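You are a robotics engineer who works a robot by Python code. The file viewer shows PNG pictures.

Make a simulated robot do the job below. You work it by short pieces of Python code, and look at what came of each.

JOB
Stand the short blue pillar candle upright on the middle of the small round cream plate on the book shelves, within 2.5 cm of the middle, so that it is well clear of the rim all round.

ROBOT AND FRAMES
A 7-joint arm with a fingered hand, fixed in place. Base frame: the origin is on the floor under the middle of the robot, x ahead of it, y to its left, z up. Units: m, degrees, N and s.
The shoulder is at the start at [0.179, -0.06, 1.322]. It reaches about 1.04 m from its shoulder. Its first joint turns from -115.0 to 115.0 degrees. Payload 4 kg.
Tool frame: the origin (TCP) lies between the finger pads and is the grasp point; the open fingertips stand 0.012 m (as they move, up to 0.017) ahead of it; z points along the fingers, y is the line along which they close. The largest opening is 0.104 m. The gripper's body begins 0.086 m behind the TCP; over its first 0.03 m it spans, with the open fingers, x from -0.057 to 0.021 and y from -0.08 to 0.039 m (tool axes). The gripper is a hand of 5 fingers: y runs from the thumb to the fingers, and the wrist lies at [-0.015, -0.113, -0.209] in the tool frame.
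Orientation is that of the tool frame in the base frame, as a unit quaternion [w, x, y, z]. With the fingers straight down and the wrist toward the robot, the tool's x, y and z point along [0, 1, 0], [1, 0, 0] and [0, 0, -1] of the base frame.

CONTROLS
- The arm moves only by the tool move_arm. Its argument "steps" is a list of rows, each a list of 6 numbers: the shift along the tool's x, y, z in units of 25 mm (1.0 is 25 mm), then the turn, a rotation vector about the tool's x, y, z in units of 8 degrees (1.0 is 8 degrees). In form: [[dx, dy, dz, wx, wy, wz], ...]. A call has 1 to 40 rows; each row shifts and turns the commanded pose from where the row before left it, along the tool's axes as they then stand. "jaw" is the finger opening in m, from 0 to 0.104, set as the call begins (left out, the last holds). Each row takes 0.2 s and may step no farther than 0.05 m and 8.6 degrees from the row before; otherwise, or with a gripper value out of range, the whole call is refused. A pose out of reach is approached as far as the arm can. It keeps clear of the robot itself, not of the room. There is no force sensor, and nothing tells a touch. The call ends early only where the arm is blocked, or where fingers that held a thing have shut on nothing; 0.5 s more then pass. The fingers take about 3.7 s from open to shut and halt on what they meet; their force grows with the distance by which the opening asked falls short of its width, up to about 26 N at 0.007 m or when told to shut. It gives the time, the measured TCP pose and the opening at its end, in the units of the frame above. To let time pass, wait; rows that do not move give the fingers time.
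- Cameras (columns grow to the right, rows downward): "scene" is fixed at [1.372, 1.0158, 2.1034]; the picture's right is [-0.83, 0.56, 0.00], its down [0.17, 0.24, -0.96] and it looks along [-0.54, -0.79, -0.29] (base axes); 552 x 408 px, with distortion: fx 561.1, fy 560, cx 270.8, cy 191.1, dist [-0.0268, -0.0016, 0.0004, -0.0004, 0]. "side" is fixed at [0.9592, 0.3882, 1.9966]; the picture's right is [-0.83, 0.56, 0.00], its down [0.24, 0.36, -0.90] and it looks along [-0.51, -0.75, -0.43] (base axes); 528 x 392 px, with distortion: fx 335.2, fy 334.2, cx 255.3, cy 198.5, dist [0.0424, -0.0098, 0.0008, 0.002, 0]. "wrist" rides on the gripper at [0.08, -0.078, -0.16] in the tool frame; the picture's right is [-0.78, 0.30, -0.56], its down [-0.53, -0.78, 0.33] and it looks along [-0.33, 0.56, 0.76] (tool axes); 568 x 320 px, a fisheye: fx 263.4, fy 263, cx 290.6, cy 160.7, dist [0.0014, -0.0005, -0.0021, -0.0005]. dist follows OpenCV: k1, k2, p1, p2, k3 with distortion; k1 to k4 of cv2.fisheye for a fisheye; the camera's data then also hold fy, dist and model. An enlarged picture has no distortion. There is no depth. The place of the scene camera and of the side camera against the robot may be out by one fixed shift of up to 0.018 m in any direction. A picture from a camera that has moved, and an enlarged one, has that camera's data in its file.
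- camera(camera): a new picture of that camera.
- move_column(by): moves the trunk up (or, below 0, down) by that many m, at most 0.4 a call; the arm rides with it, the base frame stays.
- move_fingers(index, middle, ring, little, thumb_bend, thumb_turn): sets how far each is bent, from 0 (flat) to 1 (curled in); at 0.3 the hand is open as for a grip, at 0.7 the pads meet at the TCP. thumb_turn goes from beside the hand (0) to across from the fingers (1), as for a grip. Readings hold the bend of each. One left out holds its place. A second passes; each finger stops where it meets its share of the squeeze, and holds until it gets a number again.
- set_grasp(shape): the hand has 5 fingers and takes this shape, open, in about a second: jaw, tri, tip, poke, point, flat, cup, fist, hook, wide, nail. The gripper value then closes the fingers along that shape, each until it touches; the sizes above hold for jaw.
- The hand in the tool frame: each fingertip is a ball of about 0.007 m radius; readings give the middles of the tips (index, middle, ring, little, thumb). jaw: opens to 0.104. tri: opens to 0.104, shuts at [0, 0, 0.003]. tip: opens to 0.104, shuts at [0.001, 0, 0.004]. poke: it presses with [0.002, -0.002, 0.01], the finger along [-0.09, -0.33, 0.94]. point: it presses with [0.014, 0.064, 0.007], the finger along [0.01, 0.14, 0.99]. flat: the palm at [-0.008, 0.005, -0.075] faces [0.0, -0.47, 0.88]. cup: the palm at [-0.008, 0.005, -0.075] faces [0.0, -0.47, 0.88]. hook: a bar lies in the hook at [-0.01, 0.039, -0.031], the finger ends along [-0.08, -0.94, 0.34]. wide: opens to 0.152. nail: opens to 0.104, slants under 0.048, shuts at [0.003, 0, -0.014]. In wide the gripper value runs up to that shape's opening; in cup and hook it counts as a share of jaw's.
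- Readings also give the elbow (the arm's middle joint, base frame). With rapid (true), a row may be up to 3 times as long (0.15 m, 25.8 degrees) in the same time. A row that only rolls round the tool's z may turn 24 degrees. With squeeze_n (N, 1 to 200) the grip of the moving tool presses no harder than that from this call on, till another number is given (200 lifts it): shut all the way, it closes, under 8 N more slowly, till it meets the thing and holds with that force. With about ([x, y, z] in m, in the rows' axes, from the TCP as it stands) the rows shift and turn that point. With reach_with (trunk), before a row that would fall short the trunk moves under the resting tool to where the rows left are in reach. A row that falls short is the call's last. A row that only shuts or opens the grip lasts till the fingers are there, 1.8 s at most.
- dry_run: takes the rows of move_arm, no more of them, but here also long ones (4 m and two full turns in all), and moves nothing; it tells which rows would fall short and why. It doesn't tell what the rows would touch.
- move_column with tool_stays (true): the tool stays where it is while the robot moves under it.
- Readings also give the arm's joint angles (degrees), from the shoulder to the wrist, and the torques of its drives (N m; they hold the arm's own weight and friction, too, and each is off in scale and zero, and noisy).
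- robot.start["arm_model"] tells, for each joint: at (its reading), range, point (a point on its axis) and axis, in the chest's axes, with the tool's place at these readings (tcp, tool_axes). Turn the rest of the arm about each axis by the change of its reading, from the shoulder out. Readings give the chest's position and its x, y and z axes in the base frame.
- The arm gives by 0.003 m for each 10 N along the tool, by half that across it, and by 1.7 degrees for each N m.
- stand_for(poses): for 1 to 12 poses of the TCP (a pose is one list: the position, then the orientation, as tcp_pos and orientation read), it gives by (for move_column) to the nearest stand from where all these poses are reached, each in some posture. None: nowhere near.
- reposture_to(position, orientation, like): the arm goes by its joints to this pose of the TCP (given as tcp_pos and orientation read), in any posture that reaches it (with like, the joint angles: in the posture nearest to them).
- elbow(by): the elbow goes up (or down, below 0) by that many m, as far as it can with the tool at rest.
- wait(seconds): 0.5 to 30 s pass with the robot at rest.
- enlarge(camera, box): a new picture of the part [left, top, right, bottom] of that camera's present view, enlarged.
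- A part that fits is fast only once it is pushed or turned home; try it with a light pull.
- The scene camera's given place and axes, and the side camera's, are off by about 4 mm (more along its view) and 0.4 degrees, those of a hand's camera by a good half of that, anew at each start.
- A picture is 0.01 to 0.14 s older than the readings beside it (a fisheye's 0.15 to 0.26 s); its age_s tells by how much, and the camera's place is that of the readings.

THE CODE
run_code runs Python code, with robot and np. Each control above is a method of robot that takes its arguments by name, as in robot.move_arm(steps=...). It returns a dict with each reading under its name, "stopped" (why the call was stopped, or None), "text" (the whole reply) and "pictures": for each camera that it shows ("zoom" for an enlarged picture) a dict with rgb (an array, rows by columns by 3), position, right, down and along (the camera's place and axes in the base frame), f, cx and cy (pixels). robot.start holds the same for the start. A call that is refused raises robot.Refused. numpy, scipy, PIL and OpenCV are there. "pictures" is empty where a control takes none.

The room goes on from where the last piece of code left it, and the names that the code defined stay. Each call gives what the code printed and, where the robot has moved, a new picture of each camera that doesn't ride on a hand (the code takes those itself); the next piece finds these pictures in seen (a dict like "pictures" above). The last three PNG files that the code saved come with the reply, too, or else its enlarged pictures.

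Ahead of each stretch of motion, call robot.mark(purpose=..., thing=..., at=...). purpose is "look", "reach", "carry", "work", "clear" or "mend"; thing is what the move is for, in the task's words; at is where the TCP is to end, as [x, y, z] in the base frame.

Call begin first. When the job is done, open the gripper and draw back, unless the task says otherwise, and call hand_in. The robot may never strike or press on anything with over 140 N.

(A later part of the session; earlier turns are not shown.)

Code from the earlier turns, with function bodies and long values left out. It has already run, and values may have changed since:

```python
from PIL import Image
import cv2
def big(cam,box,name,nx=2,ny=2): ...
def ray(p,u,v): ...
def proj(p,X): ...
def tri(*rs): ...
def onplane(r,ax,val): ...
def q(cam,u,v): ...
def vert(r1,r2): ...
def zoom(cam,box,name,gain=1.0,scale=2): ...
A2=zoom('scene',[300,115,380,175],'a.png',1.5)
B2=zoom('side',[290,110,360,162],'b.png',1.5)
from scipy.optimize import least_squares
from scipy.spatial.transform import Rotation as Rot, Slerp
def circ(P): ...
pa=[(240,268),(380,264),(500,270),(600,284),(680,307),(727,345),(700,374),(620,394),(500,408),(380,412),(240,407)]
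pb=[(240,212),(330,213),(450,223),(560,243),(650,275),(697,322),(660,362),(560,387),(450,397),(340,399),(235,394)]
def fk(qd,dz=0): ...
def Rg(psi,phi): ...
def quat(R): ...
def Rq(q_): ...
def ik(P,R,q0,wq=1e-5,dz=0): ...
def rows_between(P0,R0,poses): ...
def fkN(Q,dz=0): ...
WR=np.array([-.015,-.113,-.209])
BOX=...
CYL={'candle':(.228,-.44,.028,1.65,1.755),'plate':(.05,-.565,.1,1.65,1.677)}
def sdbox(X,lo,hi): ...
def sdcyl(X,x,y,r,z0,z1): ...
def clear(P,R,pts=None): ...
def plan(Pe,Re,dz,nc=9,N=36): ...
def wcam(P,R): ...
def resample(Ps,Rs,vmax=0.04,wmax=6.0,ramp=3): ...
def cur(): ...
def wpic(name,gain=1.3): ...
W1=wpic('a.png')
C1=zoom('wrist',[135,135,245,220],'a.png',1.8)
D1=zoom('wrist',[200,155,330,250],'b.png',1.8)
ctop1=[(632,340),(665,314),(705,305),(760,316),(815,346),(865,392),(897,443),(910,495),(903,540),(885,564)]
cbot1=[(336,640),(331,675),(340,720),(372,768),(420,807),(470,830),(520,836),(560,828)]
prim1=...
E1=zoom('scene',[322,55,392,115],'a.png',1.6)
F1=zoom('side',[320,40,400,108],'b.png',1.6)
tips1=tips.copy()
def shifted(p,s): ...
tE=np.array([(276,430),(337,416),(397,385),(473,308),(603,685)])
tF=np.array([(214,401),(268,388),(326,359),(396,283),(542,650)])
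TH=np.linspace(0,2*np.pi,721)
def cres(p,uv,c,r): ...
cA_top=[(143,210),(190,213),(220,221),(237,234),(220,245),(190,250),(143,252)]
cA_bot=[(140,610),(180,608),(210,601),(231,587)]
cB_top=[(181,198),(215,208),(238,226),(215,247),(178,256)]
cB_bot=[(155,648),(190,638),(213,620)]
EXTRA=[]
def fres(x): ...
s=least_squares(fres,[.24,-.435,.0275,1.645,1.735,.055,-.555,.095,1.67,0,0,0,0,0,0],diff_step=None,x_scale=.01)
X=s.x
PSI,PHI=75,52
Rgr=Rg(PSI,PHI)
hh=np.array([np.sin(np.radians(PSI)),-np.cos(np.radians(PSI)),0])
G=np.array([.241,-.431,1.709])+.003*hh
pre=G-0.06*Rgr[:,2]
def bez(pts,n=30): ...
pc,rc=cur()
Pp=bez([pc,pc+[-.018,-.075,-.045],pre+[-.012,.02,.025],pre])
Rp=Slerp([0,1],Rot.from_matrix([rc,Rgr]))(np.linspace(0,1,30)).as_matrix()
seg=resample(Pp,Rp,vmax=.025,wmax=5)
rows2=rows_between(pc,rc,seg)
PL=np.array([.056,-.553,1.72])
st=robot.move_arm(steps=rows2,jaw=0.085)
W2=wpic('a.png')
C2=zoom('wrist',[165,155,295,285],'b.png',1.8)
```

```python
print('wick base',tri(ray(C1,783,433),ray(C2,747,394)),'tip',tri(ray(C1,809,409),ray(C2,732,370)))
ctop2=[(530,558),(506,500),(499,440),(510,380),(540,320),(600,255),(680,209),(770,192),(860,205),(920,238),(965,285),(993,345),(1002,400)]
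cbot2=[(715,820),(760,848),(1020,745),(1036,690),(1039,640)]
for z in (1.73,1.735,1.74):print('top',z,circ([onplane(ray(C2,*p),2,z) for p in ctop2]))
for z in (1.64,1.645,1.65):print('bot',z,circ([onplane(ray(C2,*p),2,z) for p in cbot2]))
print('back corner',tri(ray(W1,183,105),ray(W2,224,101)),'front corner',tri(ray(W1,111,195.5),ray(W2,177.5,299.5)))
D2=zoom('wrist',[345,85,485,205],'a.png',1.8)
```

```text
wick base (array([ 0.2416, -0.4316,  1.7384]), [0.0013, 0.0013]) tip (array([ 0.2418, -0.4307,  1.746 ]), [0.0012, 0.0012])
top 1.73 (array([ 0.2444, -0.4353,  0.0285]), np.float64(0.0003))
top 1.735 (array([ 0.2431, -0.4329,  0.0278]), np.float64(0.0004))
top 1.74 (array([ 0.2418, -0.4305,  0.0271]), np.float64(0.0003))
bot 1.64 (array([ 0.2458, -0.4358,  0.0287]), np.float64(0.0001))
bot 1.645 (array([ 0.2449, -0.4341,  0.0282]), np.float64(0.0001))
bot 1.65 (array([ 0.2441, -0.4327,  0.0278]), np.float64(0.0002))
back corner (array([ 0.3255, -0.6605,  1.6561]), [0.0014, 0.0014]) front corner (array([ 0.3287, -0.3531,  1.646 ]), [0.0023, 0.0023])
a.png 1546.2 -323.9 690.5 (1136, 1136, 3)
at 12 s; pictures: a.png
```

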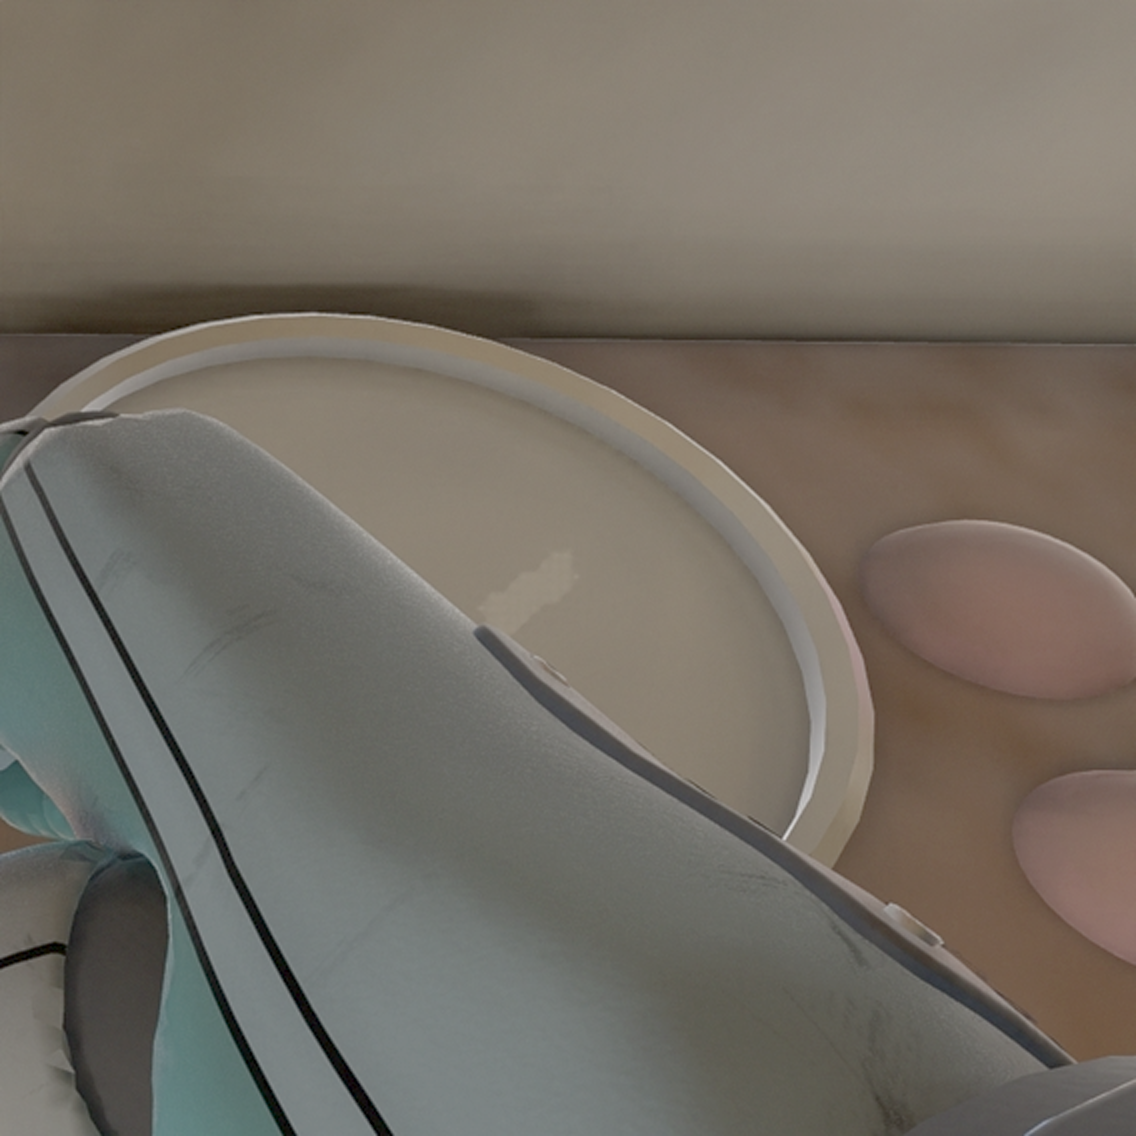

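```python
prim2=[(35,410),(100,360),(200,323),(310,312),(430,324),(550,361),(650,413),(740,479),(805,552),(850,630),(873,710),(866,800),(838,860)]
for z in (1.662,1.667,1.672):print('rim',z,circ([onplane(ray(D2,*p),2,z) for p in prim2]),circ([onplane(ray(D1,*p),2,z) for p in prim1]))
CAN=np.array([.243,-.432])
G=np.array([*CAN,1.707])+.0025*hh
pc,rc=cur()
seg=resample([pc,G],[rc,Rgr],vmax=.014,ramp=2)
rows3=rows_between(pc,rc,seg);d=robot.dry_run(steps=rows3)['text'];print(len(rows3),d);assert d.startswith('every')
robot.mark(purpose='reach',thing='short blue pillar candle',at=[float(x) for x in G])
st=robot.move_arm(steps=rows3,jaw=0.078)
print(st['text'],G)
assert st['stopped'] is None and np.linalg.norm(cur()[0]-G)<.004
C3=zoom('wrist',[215,135,375,295],'a.png',1.8)
st=robot.move_arm(steps=[[0]*6],jaw=0.0,squeeze_n=12)
print(st['text'])
C4=zoom('wrist',[215,135,375,295],'b.png',1.8)
```

```text
rim 1.662 (array([ 0.0531, -0.5631,  0.0949]), np.float64(0.0011)) (array([ 0.046 , -0.5691,  0.0964]), np.float64(0.0022))
rim 1.667 (array([ 0.0557, -0.559 ,  0.0932]), np.float64(0.0011)) (array([ 0.0504, -0.5619,  0.0948]), np.float64(0.0022))
rim 1.672 (array([ 0.0583, -0.5548,  0.0914]), np.float64(0.001)) (array([ 0.0548, -0.5546,  0.0932]), np.float64(0.0021))
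6 every row is in reach
fingertips at the last pose, as now bent (base frame): [[0.24, -0.483, 1.707], [0.227, -0.48, 1.697], [0.212, -0.477, 1.69], [0.19, -0.472, 1.693], [0.26, -0.386, 1.704]]
clock: 13.7
tcp_pos: [0.2447, -0.4333, 1.7069]
orientation: [0.042, 0.937, -0.124, 0.323]
gripper_width: 0.0769
shape: jaw
bend: [0.4, 0.4, 0.4, 0.4, 0.41, 0.99]
fingertips: [[0.0062, 0.0454, 0.0043], [-0.0113, 0.0465, 0.0048], [-0.0272, 0.0471, -0.0005], [-0.0431, 0.0478, -0.0145], [-0.0001, -0.0461, 0.0033]]
joint angles: [62.7, -17.7, -23.5, 75.2, 10.9, 73.3, 31.4]
joint torques: [-1.37, 0.65, 4.23, -8.71, 0.65, -1.26, -0.09]
elbow: [0.1421, 0.0183, 1.636]
joints allow a turn about the tool's z of: [60.0, -100.0]
trunk travel left (down, up): [-0.757, 0.153]
chest position: [0.199, -0.0009, 1.2222]
chest axes: [[1.0, 0.0, -0.0003], [0.0, 1.0, 0.0004], [0.0003, -0.0004, 1.0]] [ 0.24541481 -0.43264705  1.707     ]
a.png 1645.0 534.3 172.1 (1136, 1136, 3)
clock: 15.9
tcp_pos: [0.2448, -0.4333, 1.7069]
orientation: [0.042, 0.937, -0.124, 0.323]
gripper_width: 0.0471
shape: jaw
bend: [0.54, 0.52, 0.56, 0.58, 0.52, 1.0]
fingertips: [[0.0064, 0.0283, 0.0047], [-0.0109, 0.031, 0.0041], [-0.0285, 0.0259, 0.0001], [-0.044, 0.026, -0.012], [0.001, -0.0332, 0.0028]]
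joint angles: [62.7, -17.7, -23.4, 75.2, 10.9, 73.3, 31.4]
joint torques: [-2.25, 0.81, 3.5, -10.59, 0.55, -1.21, -0.1]
elbow: [0.1421, 0.0183, 1.636]
joints allow a turn about the tool's z of: [60.0, -100.0]
trunk travel left (down, up): [-0.757, 0.153]
chest position: [0.199, -0.0009, 1.2222]
chest axes: [[1.0, 0.0, -0.0004], [0.0, 1.0, 0.0004], [0.0004, -0.0004, 1.0]]
b.png 1645.0 534.3 172.1 (1136, 1136, 3)
at 16 s; pictures: scene, side, a.png, b.png
```

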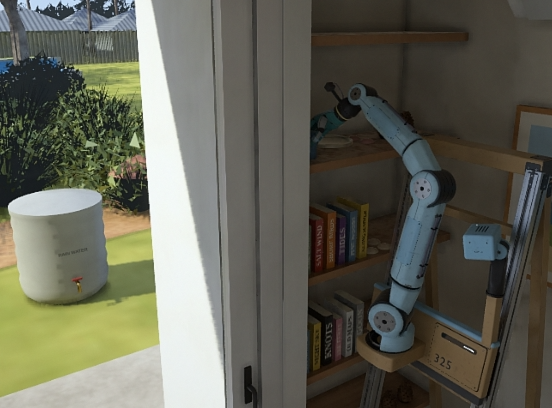

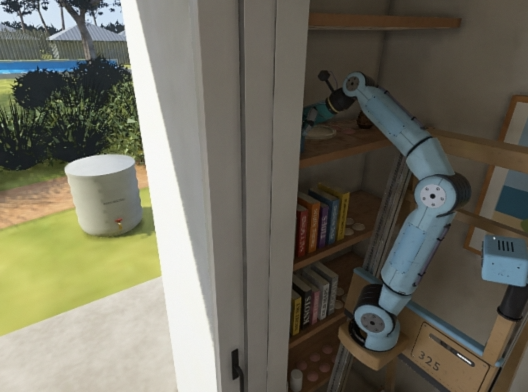

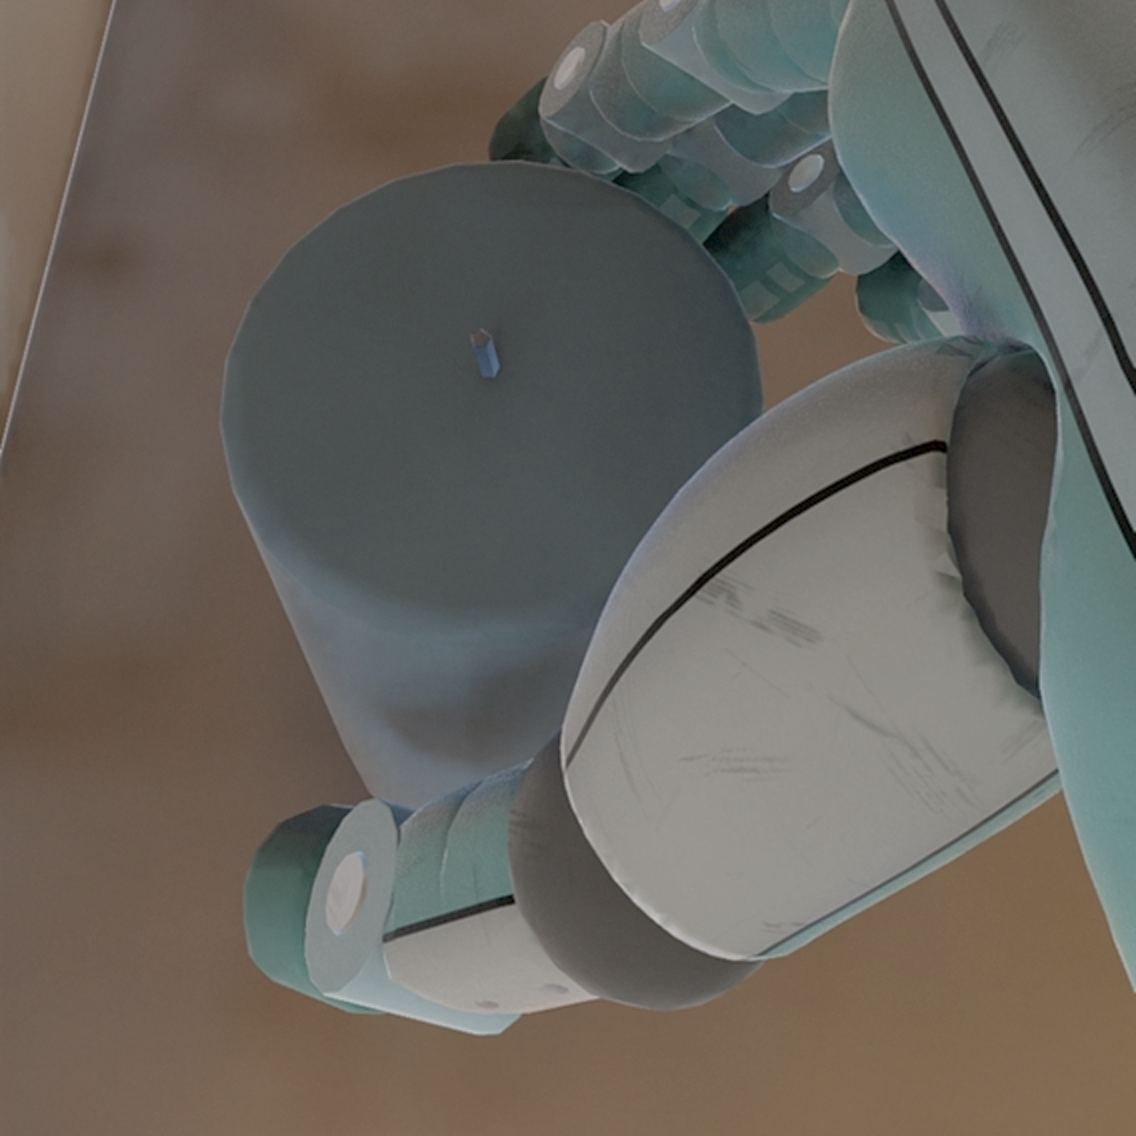

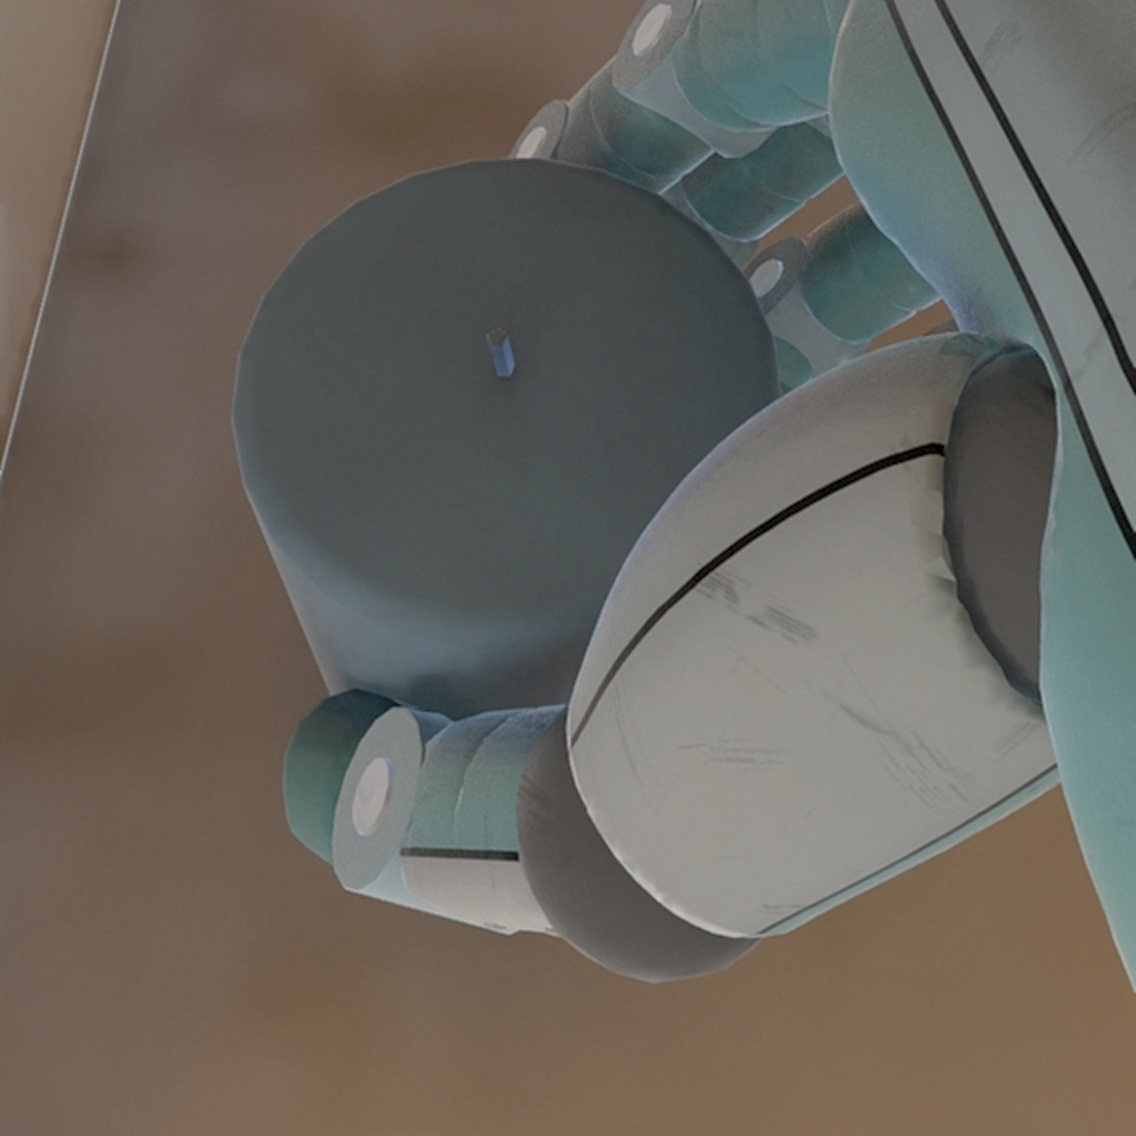

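```python
pg,rg=cur()
wk=onplane(ray(C4,505,370),2,1.736);print('wick now',wk)
ZS=1.649
base_t=rg.T@(np.array([wk[0],wk[1],ZS])-pg);top_t=rg.T@(wk-pg);print(base_t,top_t)
PC=np.array([.057,-.554]);ZF=ZS+.012
Rpl=Rg(32,PHI)
PLc=np.array([*PC,ZF])-Rpl@base_t
hov=PLc+[0,0,.016]
Pp=bez([pg,pg+[0,0,.045],pg+[-.02,-.012,.055],hov+[.06,.04,.025],hov+[0,0,.025],hov],40)
sfrac=np.linalg.norm((Pp-pg)[:,:2],axis=1);sfrac/=sfrac[-1]
Rp=Slerp([0,1],Rot.from_matrix([rg,Rpl]))(np.clip(sfrac,0,1)).as_matrix()
print({k:round(float(v.min()),3) for k,v in clear(Pp,Rp).items()})
seg=resample(Pp,Rp,vmax=.018,wmax=4)
for p_,r_ in seg:
    b=p_+r_@base_t;print(b.round(3),'dist to plate',np.linalg.norm(b[:2]-PC).round(3))
rows4=rows_between(pg,rg,seg);d=robot.dry_run(steps=rows4)['text'];print(len(rows4),d);assert d.startswith('every')
robot.mark(purpose='carry',thing='short blue pillar candle',at=[float(x) for x in PLc])
st=robot.move_arm(steps=rows4)
print(st['text'],hov)
C5=zoom('wrist',[215,135,375,295],'a.png',1.8)
A5=zoom('scene',[300,105,380,165],'b.png',1.5)
B5=zoom('side',[290,98,360,150],'c.png',1.5)
```

```text
wick now [ 0.2432 -0.4316  1.736 ]
[-0.03723596 -0.00114537  0.04438504] [ 0.01636163 -0.00126689 -0.0241444 ]
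{'wall': 0.043, 'back': 0.057, 'shelf': 0.03, 'upper': 0.047, 'ladder': 0.159, 'candle': -0.001, 'plate': 0.035}
[ 0.243 -0.432  1.655] dist to plate 0.223
[ 0.241 -0.433  1.666] dist to plate 0.221
[ 0.233 -0.438  1.68 ] dist to plate 0.211
[ 0.221 -0.446  1.688] dist to plate 0.196
[ 0.207 -0.455  1.693] dist to plate 0.18
[ 0.193 -0.464  1.696] dist to plate 0.163
[ 0.179 -0.473  1.698] dist to plate 0.146
[ 0.165 -0.483  1.699] dist to plate 0.129
[ 0.15  -0.492  1.699] dist to plate 0.112
[ 0.136 -0.501  1.699] dist to plate 0.095
[ 0.122 -0.511  1.699] dist to plate 0.078
[ 0.108 -0.52   1.698] dist to plate 0.061
[ 0.093 -0.53   1.697] dist to plate 0.044
[ 0.079 -0.539  1.694] dist to plate 0.027
[ 0.066 -0.548  1.689] dist to plate 0.011
[ 0.058 -0.553  1.682] dist to plate 0.002
[ 0.057 -0.554  1.677] dist to plate 0.0
17 every row is in reach
fingertips at the last pose, as now bent (base frame): [[0.038, -0.578, 1.736], [0.029, -0.568, 1.726], [0.024, -0.552, 1.718], [0.014, -0.536, 1.719], [0.088, -0.541, 1.734]]
clock: 19.9
tcp_pos: [0.0578, -0.5585, 1.7342]
orientation: [0.16, 0.828, -0.457, 0.283]
gripper_width: 0.0448
shape: jaw
bend: [0.54, 0.52, 0.56, 0.58, 0.52, 1.0]
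fingertips: [[0.0064, 0.0283, 0.0047], [-0.0109, 0.031, 0.0041], [-0.0285, 0.0259, 0.0001], [-0.0421, 0.025, -0.0124], [-0.0009, -0.0338, 0.0025]]
joint angles: [72.6, 1.9, -40.2, 54.0, 4.0, 73.3, 49.5]
joint torques: [-1.74, -7.52, 2.96, -11.02, 0.42, -1.57, 0.07]
elbow: [0.1869, -0.1089, 1.6443]
joints allow a turn about the tool's z of: [30.0, -120.0]
trunk travel left (down, up): [-0.757, 0.153]
chest position: [0.1965, -0.001, 1.2211]
chest axes: [[1.0, 0.0, -0.0003], [0.0, 1.0, 0.0007], [0.0003, -0.0007, 1.0]] [ 0.05709708 -0.55631677  1.73490063]
a.png 1645.0 534.3 172.1 (1136, 1136, 3)
b.png 7654.6 -393.3 1179.3 (822, 1104, 3)
c.png 5061.6 -517.9 1516.1 (786, 1056, 3)
at 20 s; pictures: scene, side, a.png, b.png, c.png
```

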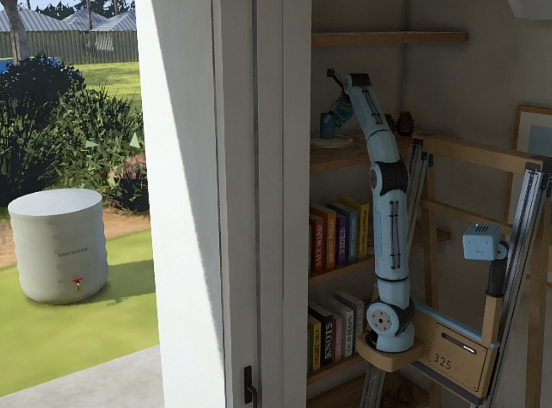

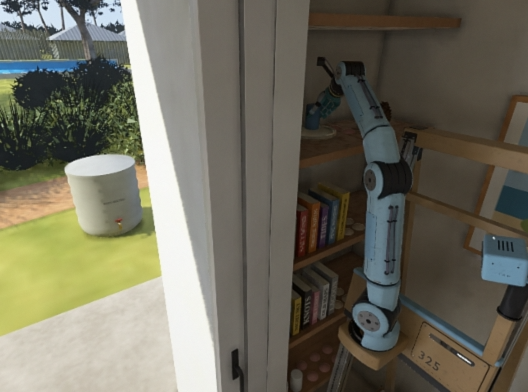

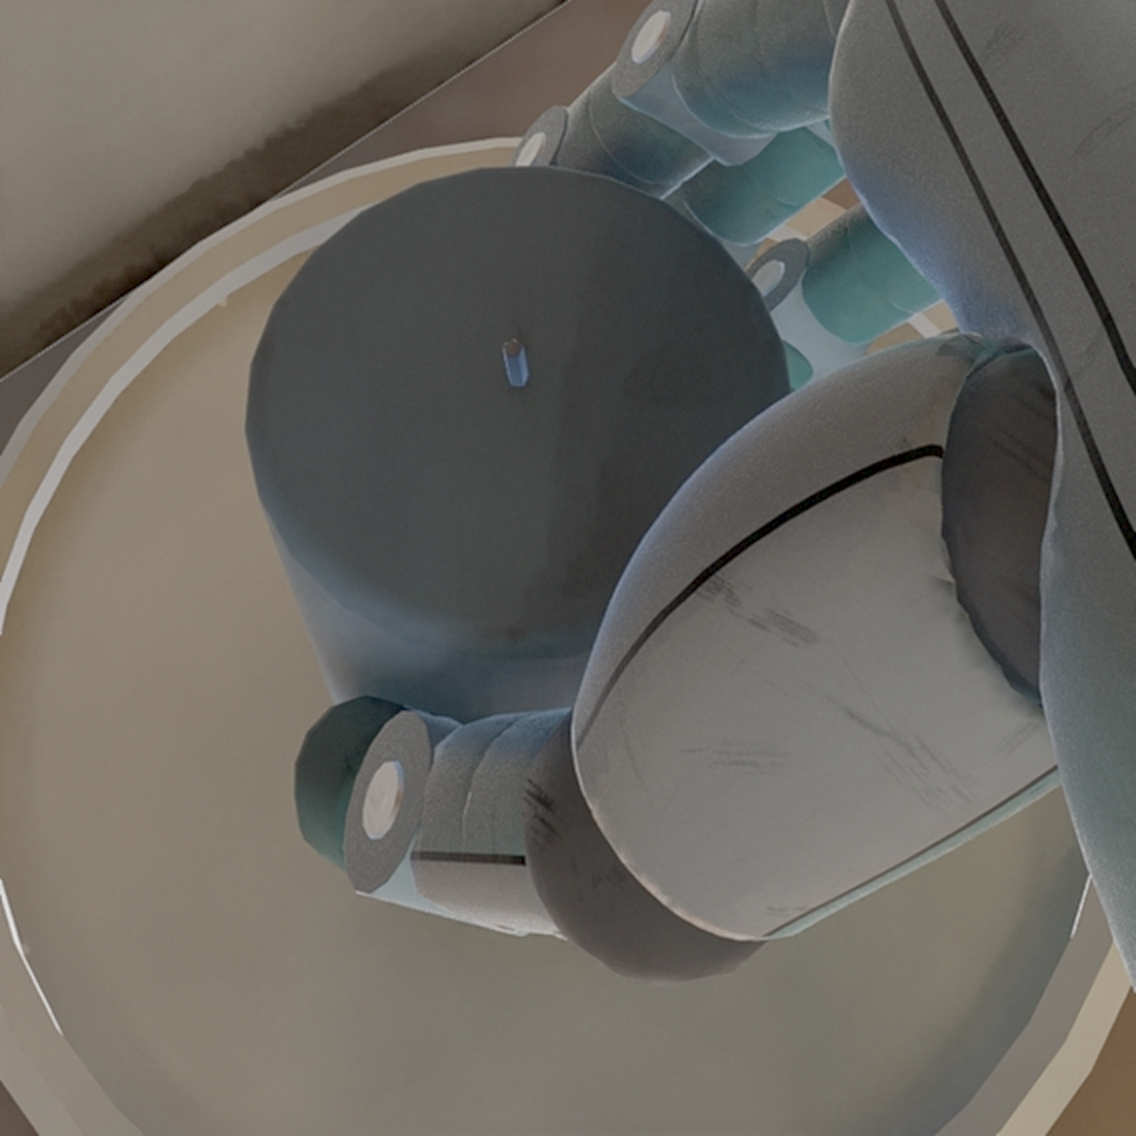

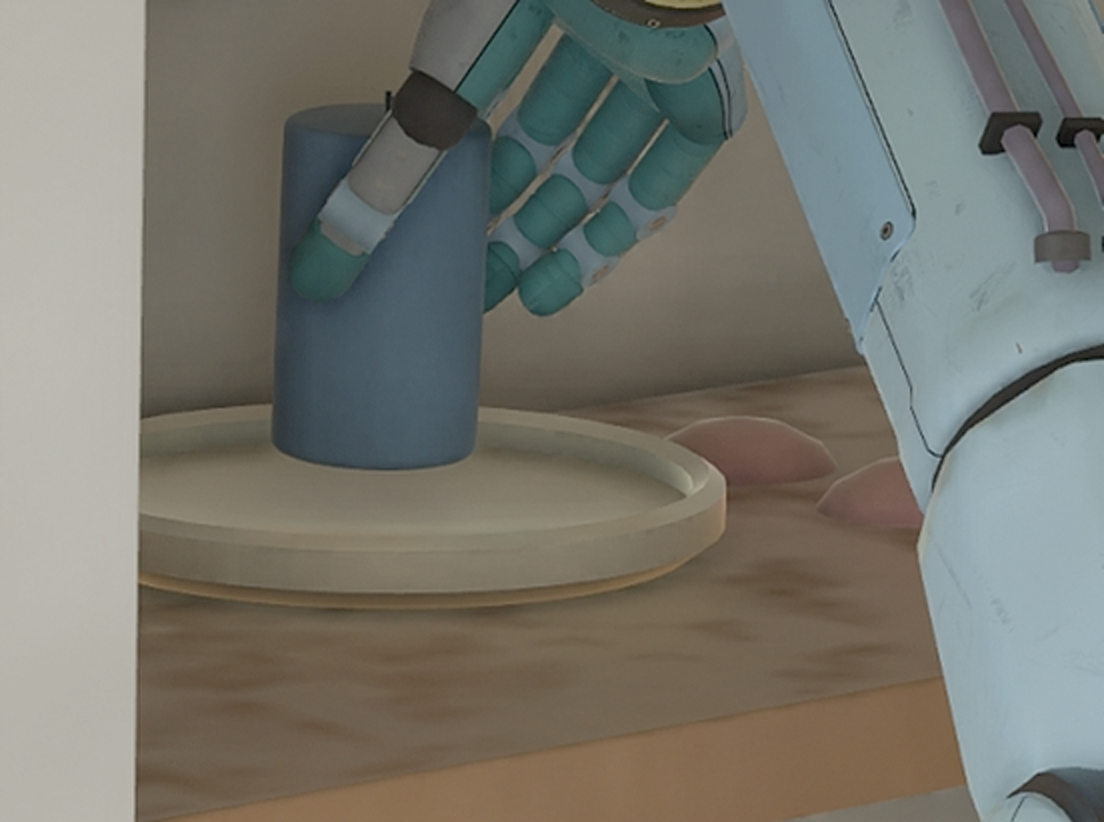

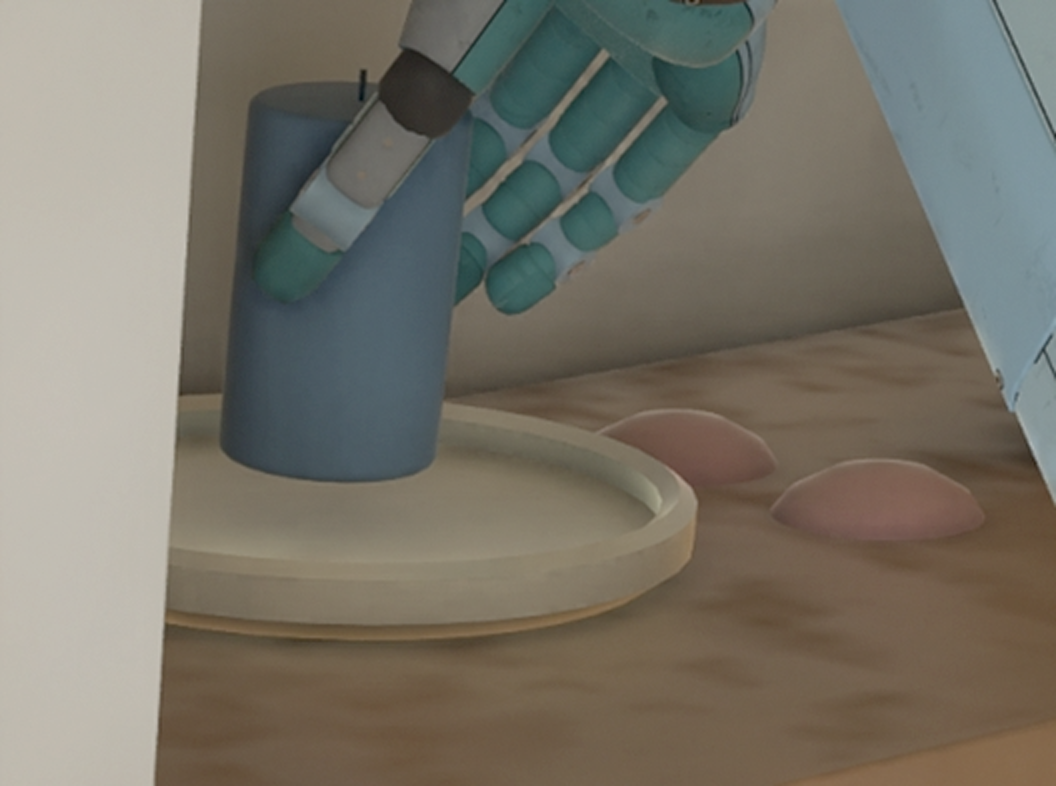

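```python
pc,rc=cur()
prim5=[(0,455),(60,370),(135,292),(200,242),(280,198),(355,167),(440,145),(515,137),(840,207),(1050,1134),(1095,1060),(1130,990)]
for z in (1.665,1.67,1.675):print('rim',z,circ([onplane(ray(C5,*p),2,z) for p in prim5]))
print('wick',onplane(ray(C5,517,380),2,(pc+rc@top_t)[2]),'pred',pc+rc@top_t,pc+rc@base_t)
bz=(pc+rc@base_t)
for p,bot,rim,floor in [(A5,[(273,440),(285,455),(320,465),(375,470),(430,467),(462,460),(475,447)],[(142,418),(200,409),(270,405),(485,407),(600,422),(680,445),(726,483),(700,512),(620,532),(500,546),(380,550),(240,545),(142,532)],[(142,467),(200,454),(268,446),(482,448),(560,457),(630,472),(680,494)]),
                         (B5,[(221,442),(235,460),(270,474),(335,482),(390,478),(420,469),(434,456)],[(180,396),(220,393),(450,403),(560,423),(650,455),(697,502),(660,542),(560,567),(450,577),(340,579),(235,574)],[(178,449),(218,443),(445,447),(520,459),(590,479),(640,503)])]:
    b,_=circ([onplane(ray(p,*u),2,bz[2]) for u in bot]);ps=shifted(p,np.r_[bz[:2]-b[:2],0]);print('base',b)
    for z in (1.665,1.67):print('  rim',z,circ([onplane(ray(ps,*u),2,z) for u in rim]))
    for z in (1.655,1.658,1.661):print('  floor',z,circ([onplane(ray(ps,*u),2,z) for u in floor]),np.round([np.linalg.norm(onplane(ray(ps,*u),2,z)[:2]-PC) for u in floor],3))
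```

```text
rim 1.665 (array([ 0.05  , -0.5649,  0.0946]), np.float64(0.0003))
rim 1.67 (array([ 0.0511, -0.5633,  0.0927]), np.float64(0.0003))
rim 1.675 (array([ 0.0522, -0.5617,  0.0907]), np.float64(0.0003))
wick [ 0.0571 -0.5543  1.7633] pred [ 0.05799776 -0.55608539  1.76329279] [ 0.05735794 -0.55632501  1.67629548]
base [ 0.0317 -0.5795  0.0282]
  rim 1.665 (array([ 0.0453, -0.5728,  0.0997]), np.float64(0.0032))
  rim 1.67 (array([ 0.0607, -0.5544,  0.0986]), np.float64(0.0032))
  floor 1.655 (array([ 0.0343, -0.575 ,  0.0827]), np.float64(0.0004)) [0.099 0.106 0.11  0.113 0.111 0.106 0.098]
  floor 1.658 (array([ 0.0434, -0.5641,  0.0822]), np.float64(0.0004)) [0.088 0.093 0.096 0.099 0.098 0.096 0.091]
  floor 1.661 (array([ 0.0525, -0.5534,  0.0816]), np.float64(0.0004)) [0.079 0.081 0.083 0.085 0.086 0.086 0.086]
base [ 0.03   -0.5796  0.028 ]
  rim 1.665 (array([ 0.0474, -0.5717,  0.1015]), np.float64(0.0016))
  rim 1.67 (array([ 0.0615, -0.5569,  0.1   ]), np.float64(0.0016))
  floor 1.655 (array([ 0.0316, -0.5716,  0.0784]), np.float64(0.0008)) [0.1   0.104 0.109 0.107 0.102 0.096]
  floor 1.658 (array([ 0.04  , -0.563 ,  0.0776]), np.float64(0.0008)) [0.089 0.092 0.097 0.096 0.093 0.09 ]
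  floor 1.661 (array([ 0.0482, -0.5544,  0.0768]), np.float64(0.0008)) [0.078 0.08  0.085 0.085 0.085 0.085]
at 20 s; pictures: none, as the robot has not moved
```

```python
tgt=pc+[-.005,-.006,-.018]
seg=[(pc+np.array(o),Rpl) for o in ([-.002,-.0025,-.003],[-.004,-.005,-.007],[-.005,-.006,-.011],[-.005,-.006,-.014],[-.005,-.006,-.0162],[-.005,-.006,-.018])]
rows5=rows_between(pc,rc,seg);d=robot.dry_run(steps=rows5)['text'];print(d);assert d.startswith('every')
robot.mark(purpose='carry',thing='short blue pillar candle',at=[float(x) for x in tgt])
st=robot.move_arm(steps=rows5)
print(st['text'],tgt)
C6=zoom('wrist',[190,120,390,320],'a.png',1.8)
A6=zoom('scene',[300,105,380,165],'b.png',1.5)
B6=zoom('side',[290,98,360,150],'c.png',1.5)
p6,r6=cur()
for p in (A6,B6):print('expected pixel shift',proj(p,p6+r6@base_t)-proj(p,bz))
```

```text
every row is in reach
fingertips at the last pose, as now bent (base frame): [[0.033, -0.584, 1.718], [0.024, -0.574, 1.708], [0.02, -0.558, 1.7], [0.01, -0.541, 1.7], [0.083, -0.546, 1.715]]
clock: 21.5
tcp_pos: [0.0538, -0.5634, 1.719]
orientation: [0.158, 0.826, -0.458, 0.287]
gripper_width: 0.0454
shape: jaw
bend: [0.54, 0.52, 0.56, 0.58, 0.53, 1.0]
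fingertips: [[0.0064, 0.0283, 0.0047], [-0.0109, 0.031, 0.0041], [-0.0285, 0.0259, 0.0001], [-0.0421, 0.025, -0.0124], [-0.0002, -0.0343, 0.0032]]
joint angles: [71.9, 0.7, -39.8, 58.4, 3.0, 70.2, 50.0]
joint torques: [-2.51, -7.41, 2.62, -10.13, 0.31, -1.7, -0.07]
elbow: [0.1815, -0.0997, 1.6475]
joints allow a turn about the tool's z of: [40.0, -130.0]
trunk travel left (down, up): [-0.757, 0.153]
chest position: [0.1965, -0.001, 1.2211]
chest axes: [[1.0, 0.0, -0.0003], [0.0, 1.0, 0.0007], [0.0003, -0.0007, 1.0]] [ 0.0528 -0.5645  1.7162]
a.png 1233.0 571.9 215.9 (1136, 1136, 3)
b.png 7654.6 -393.3 1179.3 (822, 1104, 3)
c.png 5061.6 -517.9 1516.1 (786, 1056, 3)
expected pixel shift [[-3.43555295 50.33057902]]
expected pixel shift [[-7.32878987 52.34622852]]
at 22 s; pictures: scene, side, a.png, b.png, c.png
```

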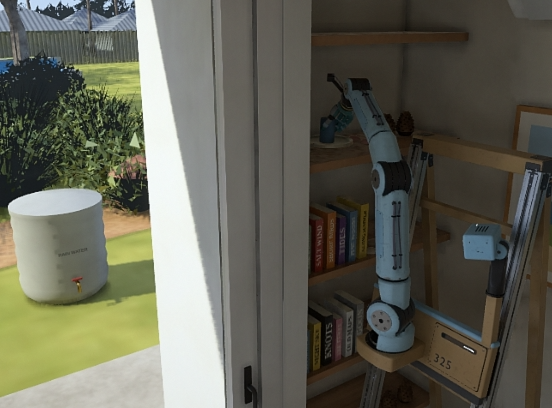

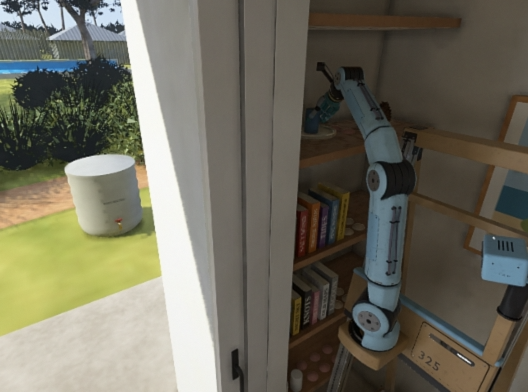

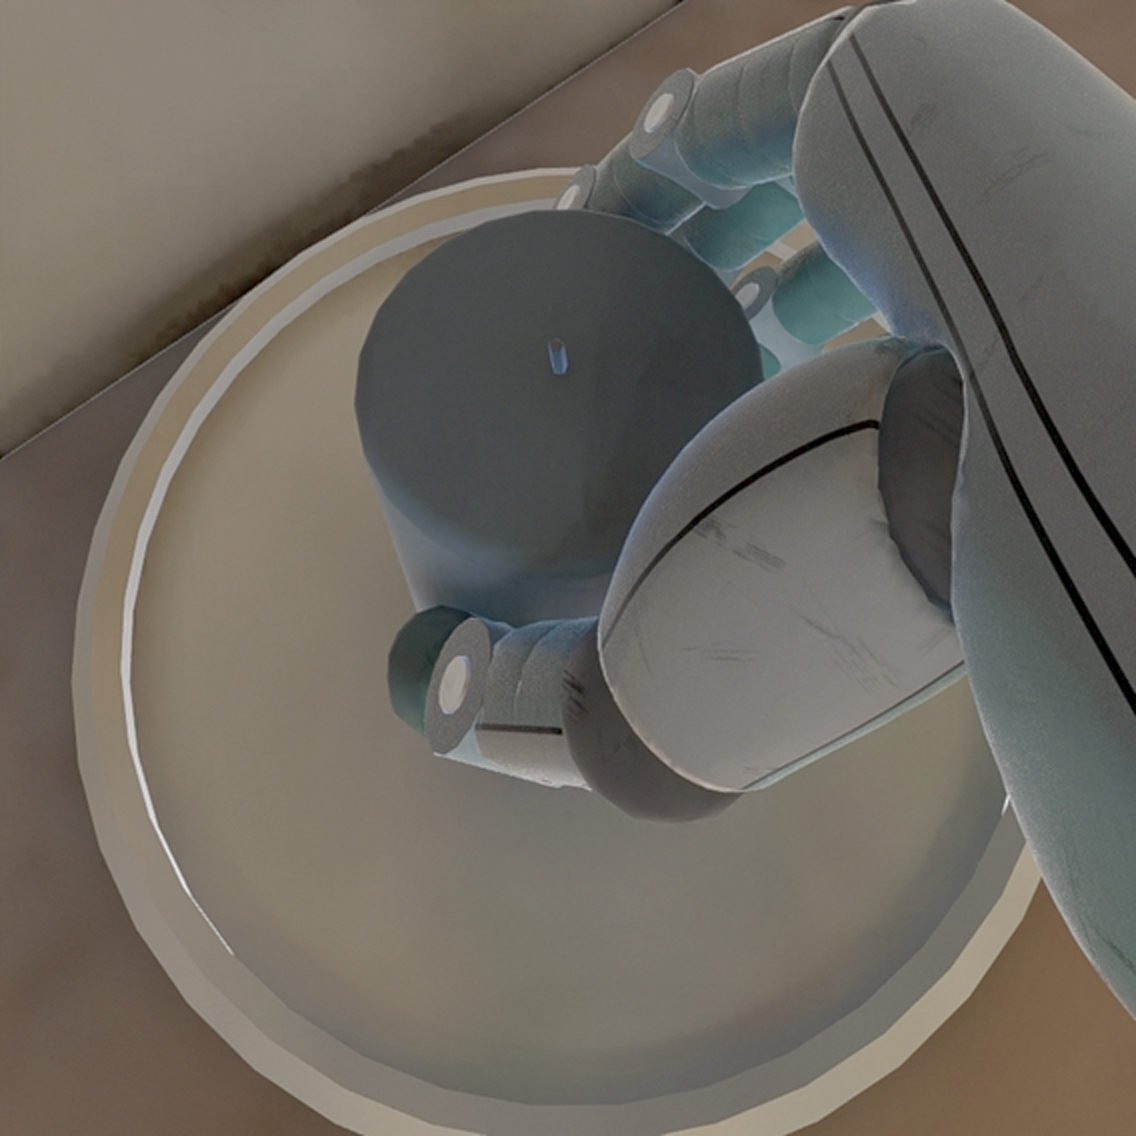

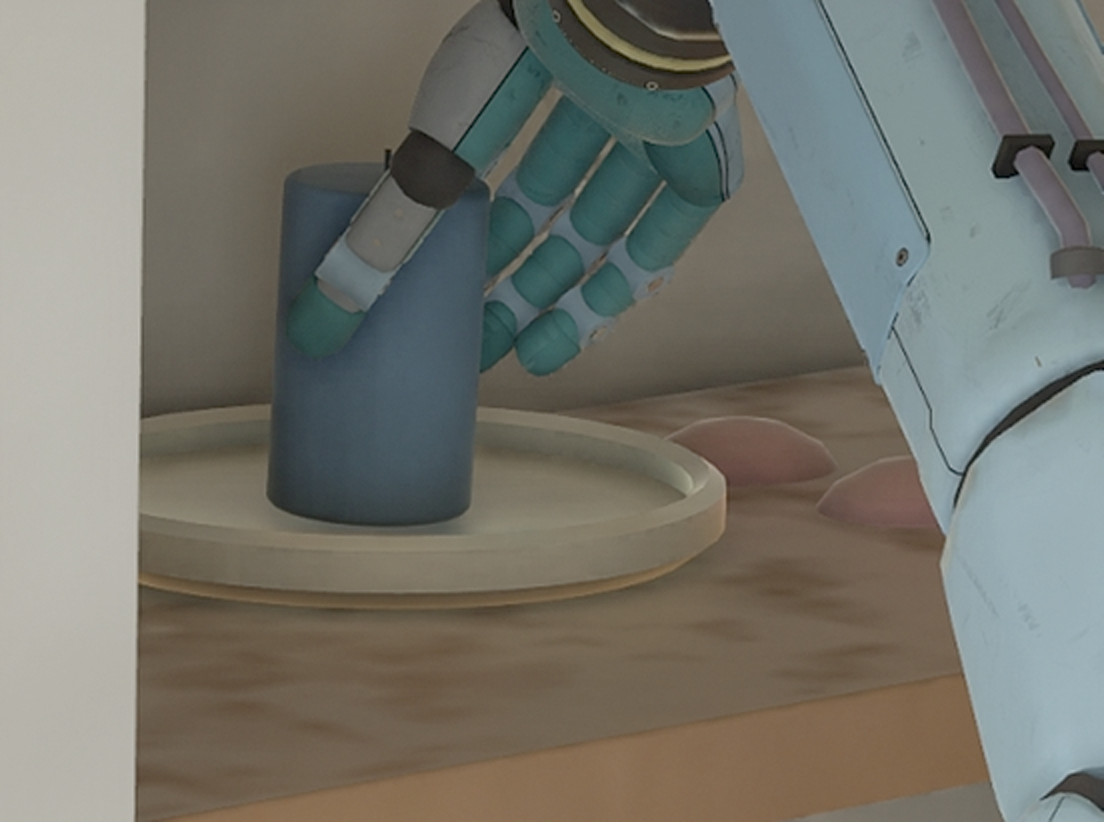

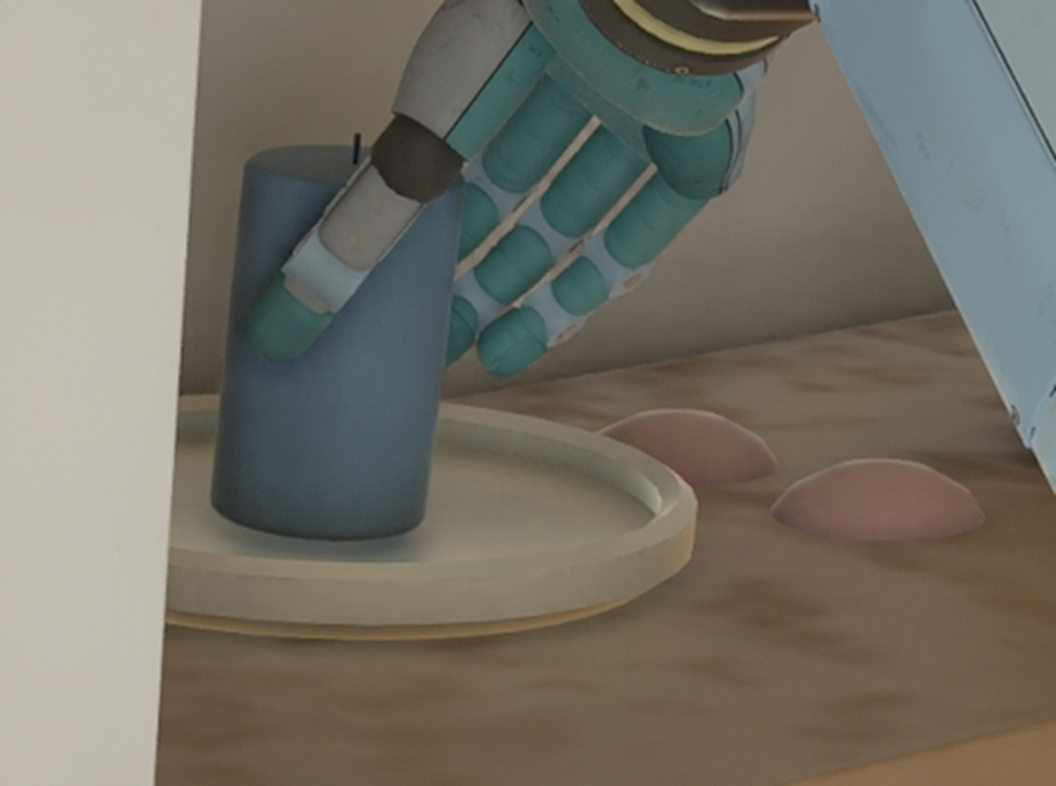

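```python
B7=zoom('side',[298,122,338,146],'a.png',1.5)
g=B6['rgb'].astype(float).mean(2)
for u in (225,260,320,380,410):print(u,[(v,int(g[v,u-4:u+5].mean())) for v in range(510,570,4)])
im=B6['rgb'][400:660,160:720].astype(float);im=np.clip((im-50)*2.6,0,255).astype(np.uint8)
Image.fromarray(cv2.resize(im,None,fx=2,fy=2,interpolation=cv2.INTER_CUBIC)).save('b.png')
prim6=[(560,167),(440,187),(330,237),(225,312),(150,410),(98,525),(72,680),(100,850),(188,1000),(335,1120),(820,1120),(965,1003),(1040,885)]
for z in (1.665,1.67,1.675):print('rim',z,circ([onplane(ray(C6,*p),2,z) for p in prim6]))
print('wick',onplane(ray(C6,559,369),2,(p6+r6@top_t)[2]),p6+r6@base_t)
```

```text
a.png 8891.4 -1127.1 2103.5 (786, 1056, 3)
225 [(510, 47), (514, 48), (518, 73), (522, 97), (526, 97), (530, 97), (534, 98), (538, 103), (542, 110), (546, 115), (550, 119), (554, 118), (558, 118), (562, 118), (566, 117)]
260 [(510, 60), (514, 60), (518, 57), (522, 55), (526, 50), (530, 54), (534, 86), (538, 86), (542, 86), (546, 88), (550, 95), (554, 101), (558, 119), (562, 122), (566, 121)]
320 [(510, 70), (514, 69), (518, 67), (522, 66), (526, 64), (530, 62), (534, 56), (538, 48), (542, 82), (546, 82), (550, 84), (554, 90), (558, 95), (562, 125), (566, 128)]
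380 [(510, 74), (514, 71), (518, 69), (522, 68), (526, 66), (530, 62), (534, 55), (538, 64), (542, 78), (546, 79), (550, 82), (554, 90), (558, 97), (562, 112), (566, 130)]
410 [(510, 69), (514, 67), (518, 67), (522, 64), (526, 60), (530, 75), (534, 94), (538, 94), (542, 93), (546, 96), (550, 101), (554, 106), (558, 110), (562, 121), (566, 130)]
rim 1.665 (array([ 0.0494, -0.5637,  0.0946]), np.float64(0.0006))
rim 1.67 (array([ 0.0504, -0.5621,  0.0926]), np.float64(0.0006))
rim 1.675 (array([ 0.0515, -0.5605,  0.0905]), np.float64(0.0006))
wick [ 0.052  -0.5583  1.7481] [ 0.05393391 -0.56124906  1.66109304]
at 22 s; pictures: a.png, b.png
```

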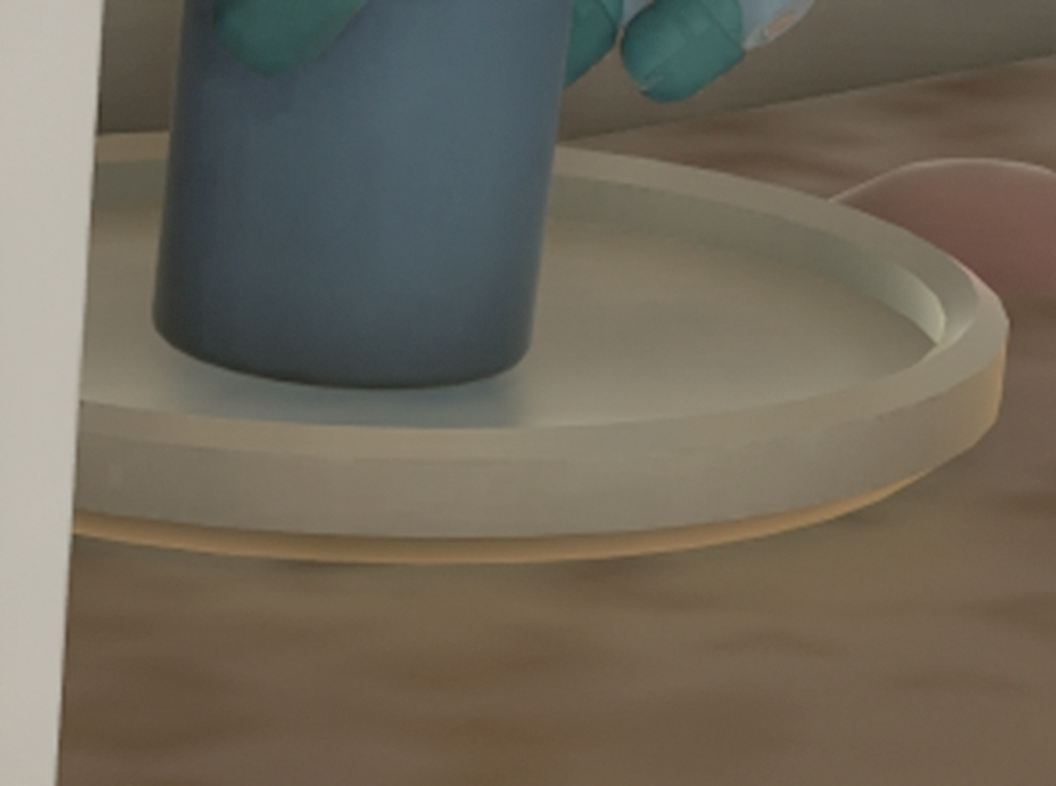

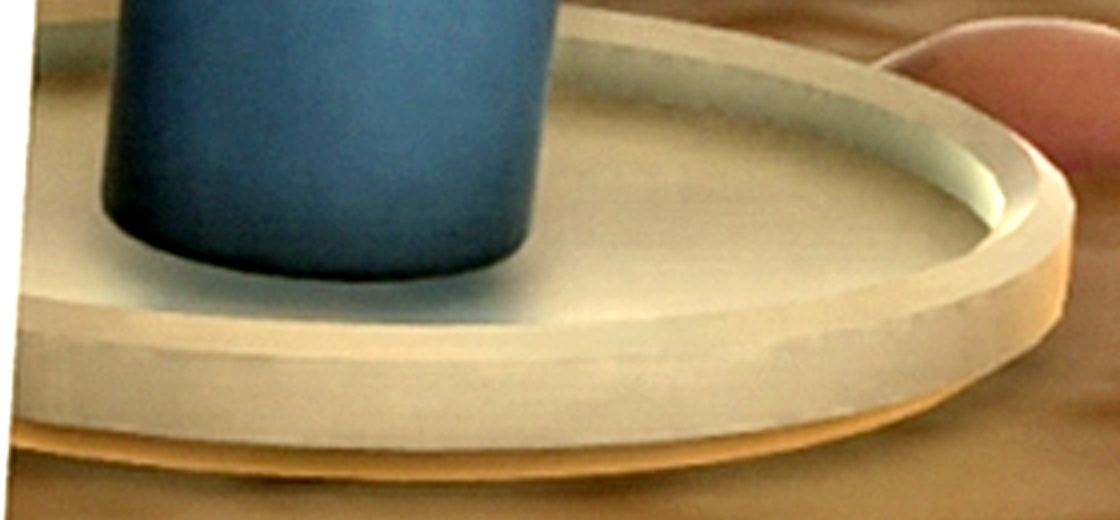

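```python
pc,rc=cur()
seg=[(pc+np.array([0,0,-o]),rc) for o in (.0022,.0042,.006)]
robot.mark(purpose='carry',thing='short blue pillar candle',at=[float(x) for x in seg[-1][0]])
st=robot.move_arm(steps=rows_between(pc,rc,seg))
print(st['text'],seg[-1][0])
B8=zoom('side',[298,122,338,146],'a.png',1.5)
B9=zoom('side',[290,98,360,150],'b.png',1.5)
print('shift if free',proj(B8,seg[-1][0]+rc@base_t)-proj(B8,pc+rc@base_t))
```

```text
clock: 22.5
tcp_pos: [0.0527, -0.5641, 1.7144]
orientation: [0.157, 0.827, -0.458, 0.286]
gripper_width: 0.0455
shape: jaw
bend: [0.54, 0.52, 0.56, 0.58, 0.53, 1.0]
fingertips: [[0.0064, 0.0283, 0.0047], [-0.0109, 0.031, 0.0041], [-0.0285, 0.0259, 0.0001], [-0.0421, 0.025, -0.0124], [0.0007, -0.0332, 0.0034]]
joint angles: [71.5, 0.0, -39.5, 59.8, 2.1, 69.2, 50.4]
joint torques: [-1.98, -5.38, 4.05, -8.73, -0.07, -0.74, -0.19]
elbow: [0.1816, -0.0994, 1.6438]
joints allow a turn about the tool's z of: [40.0, -130.0]
trunk travel left (down, up): [-0.757, 0.153]
chest position: [0.1965, -0.0009, 1.2211]
chest axes: [[1.0, 0.0, -0.0004], [0.0, 1.0, 0.0006], [0.0004, -0.0006, 1.0]] [ 0.0538 -0.5634  1.713 ]
a.png 8891.4 -1127.1 2103.5 (786, 1056, 3)
b.png 5061.6 -517.9 1516.1 (786, 1056, 3)
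shift if free [[-2.8275453  39.97845805]]
at 23 s; pictures: scene, side, a.png, b.png
```

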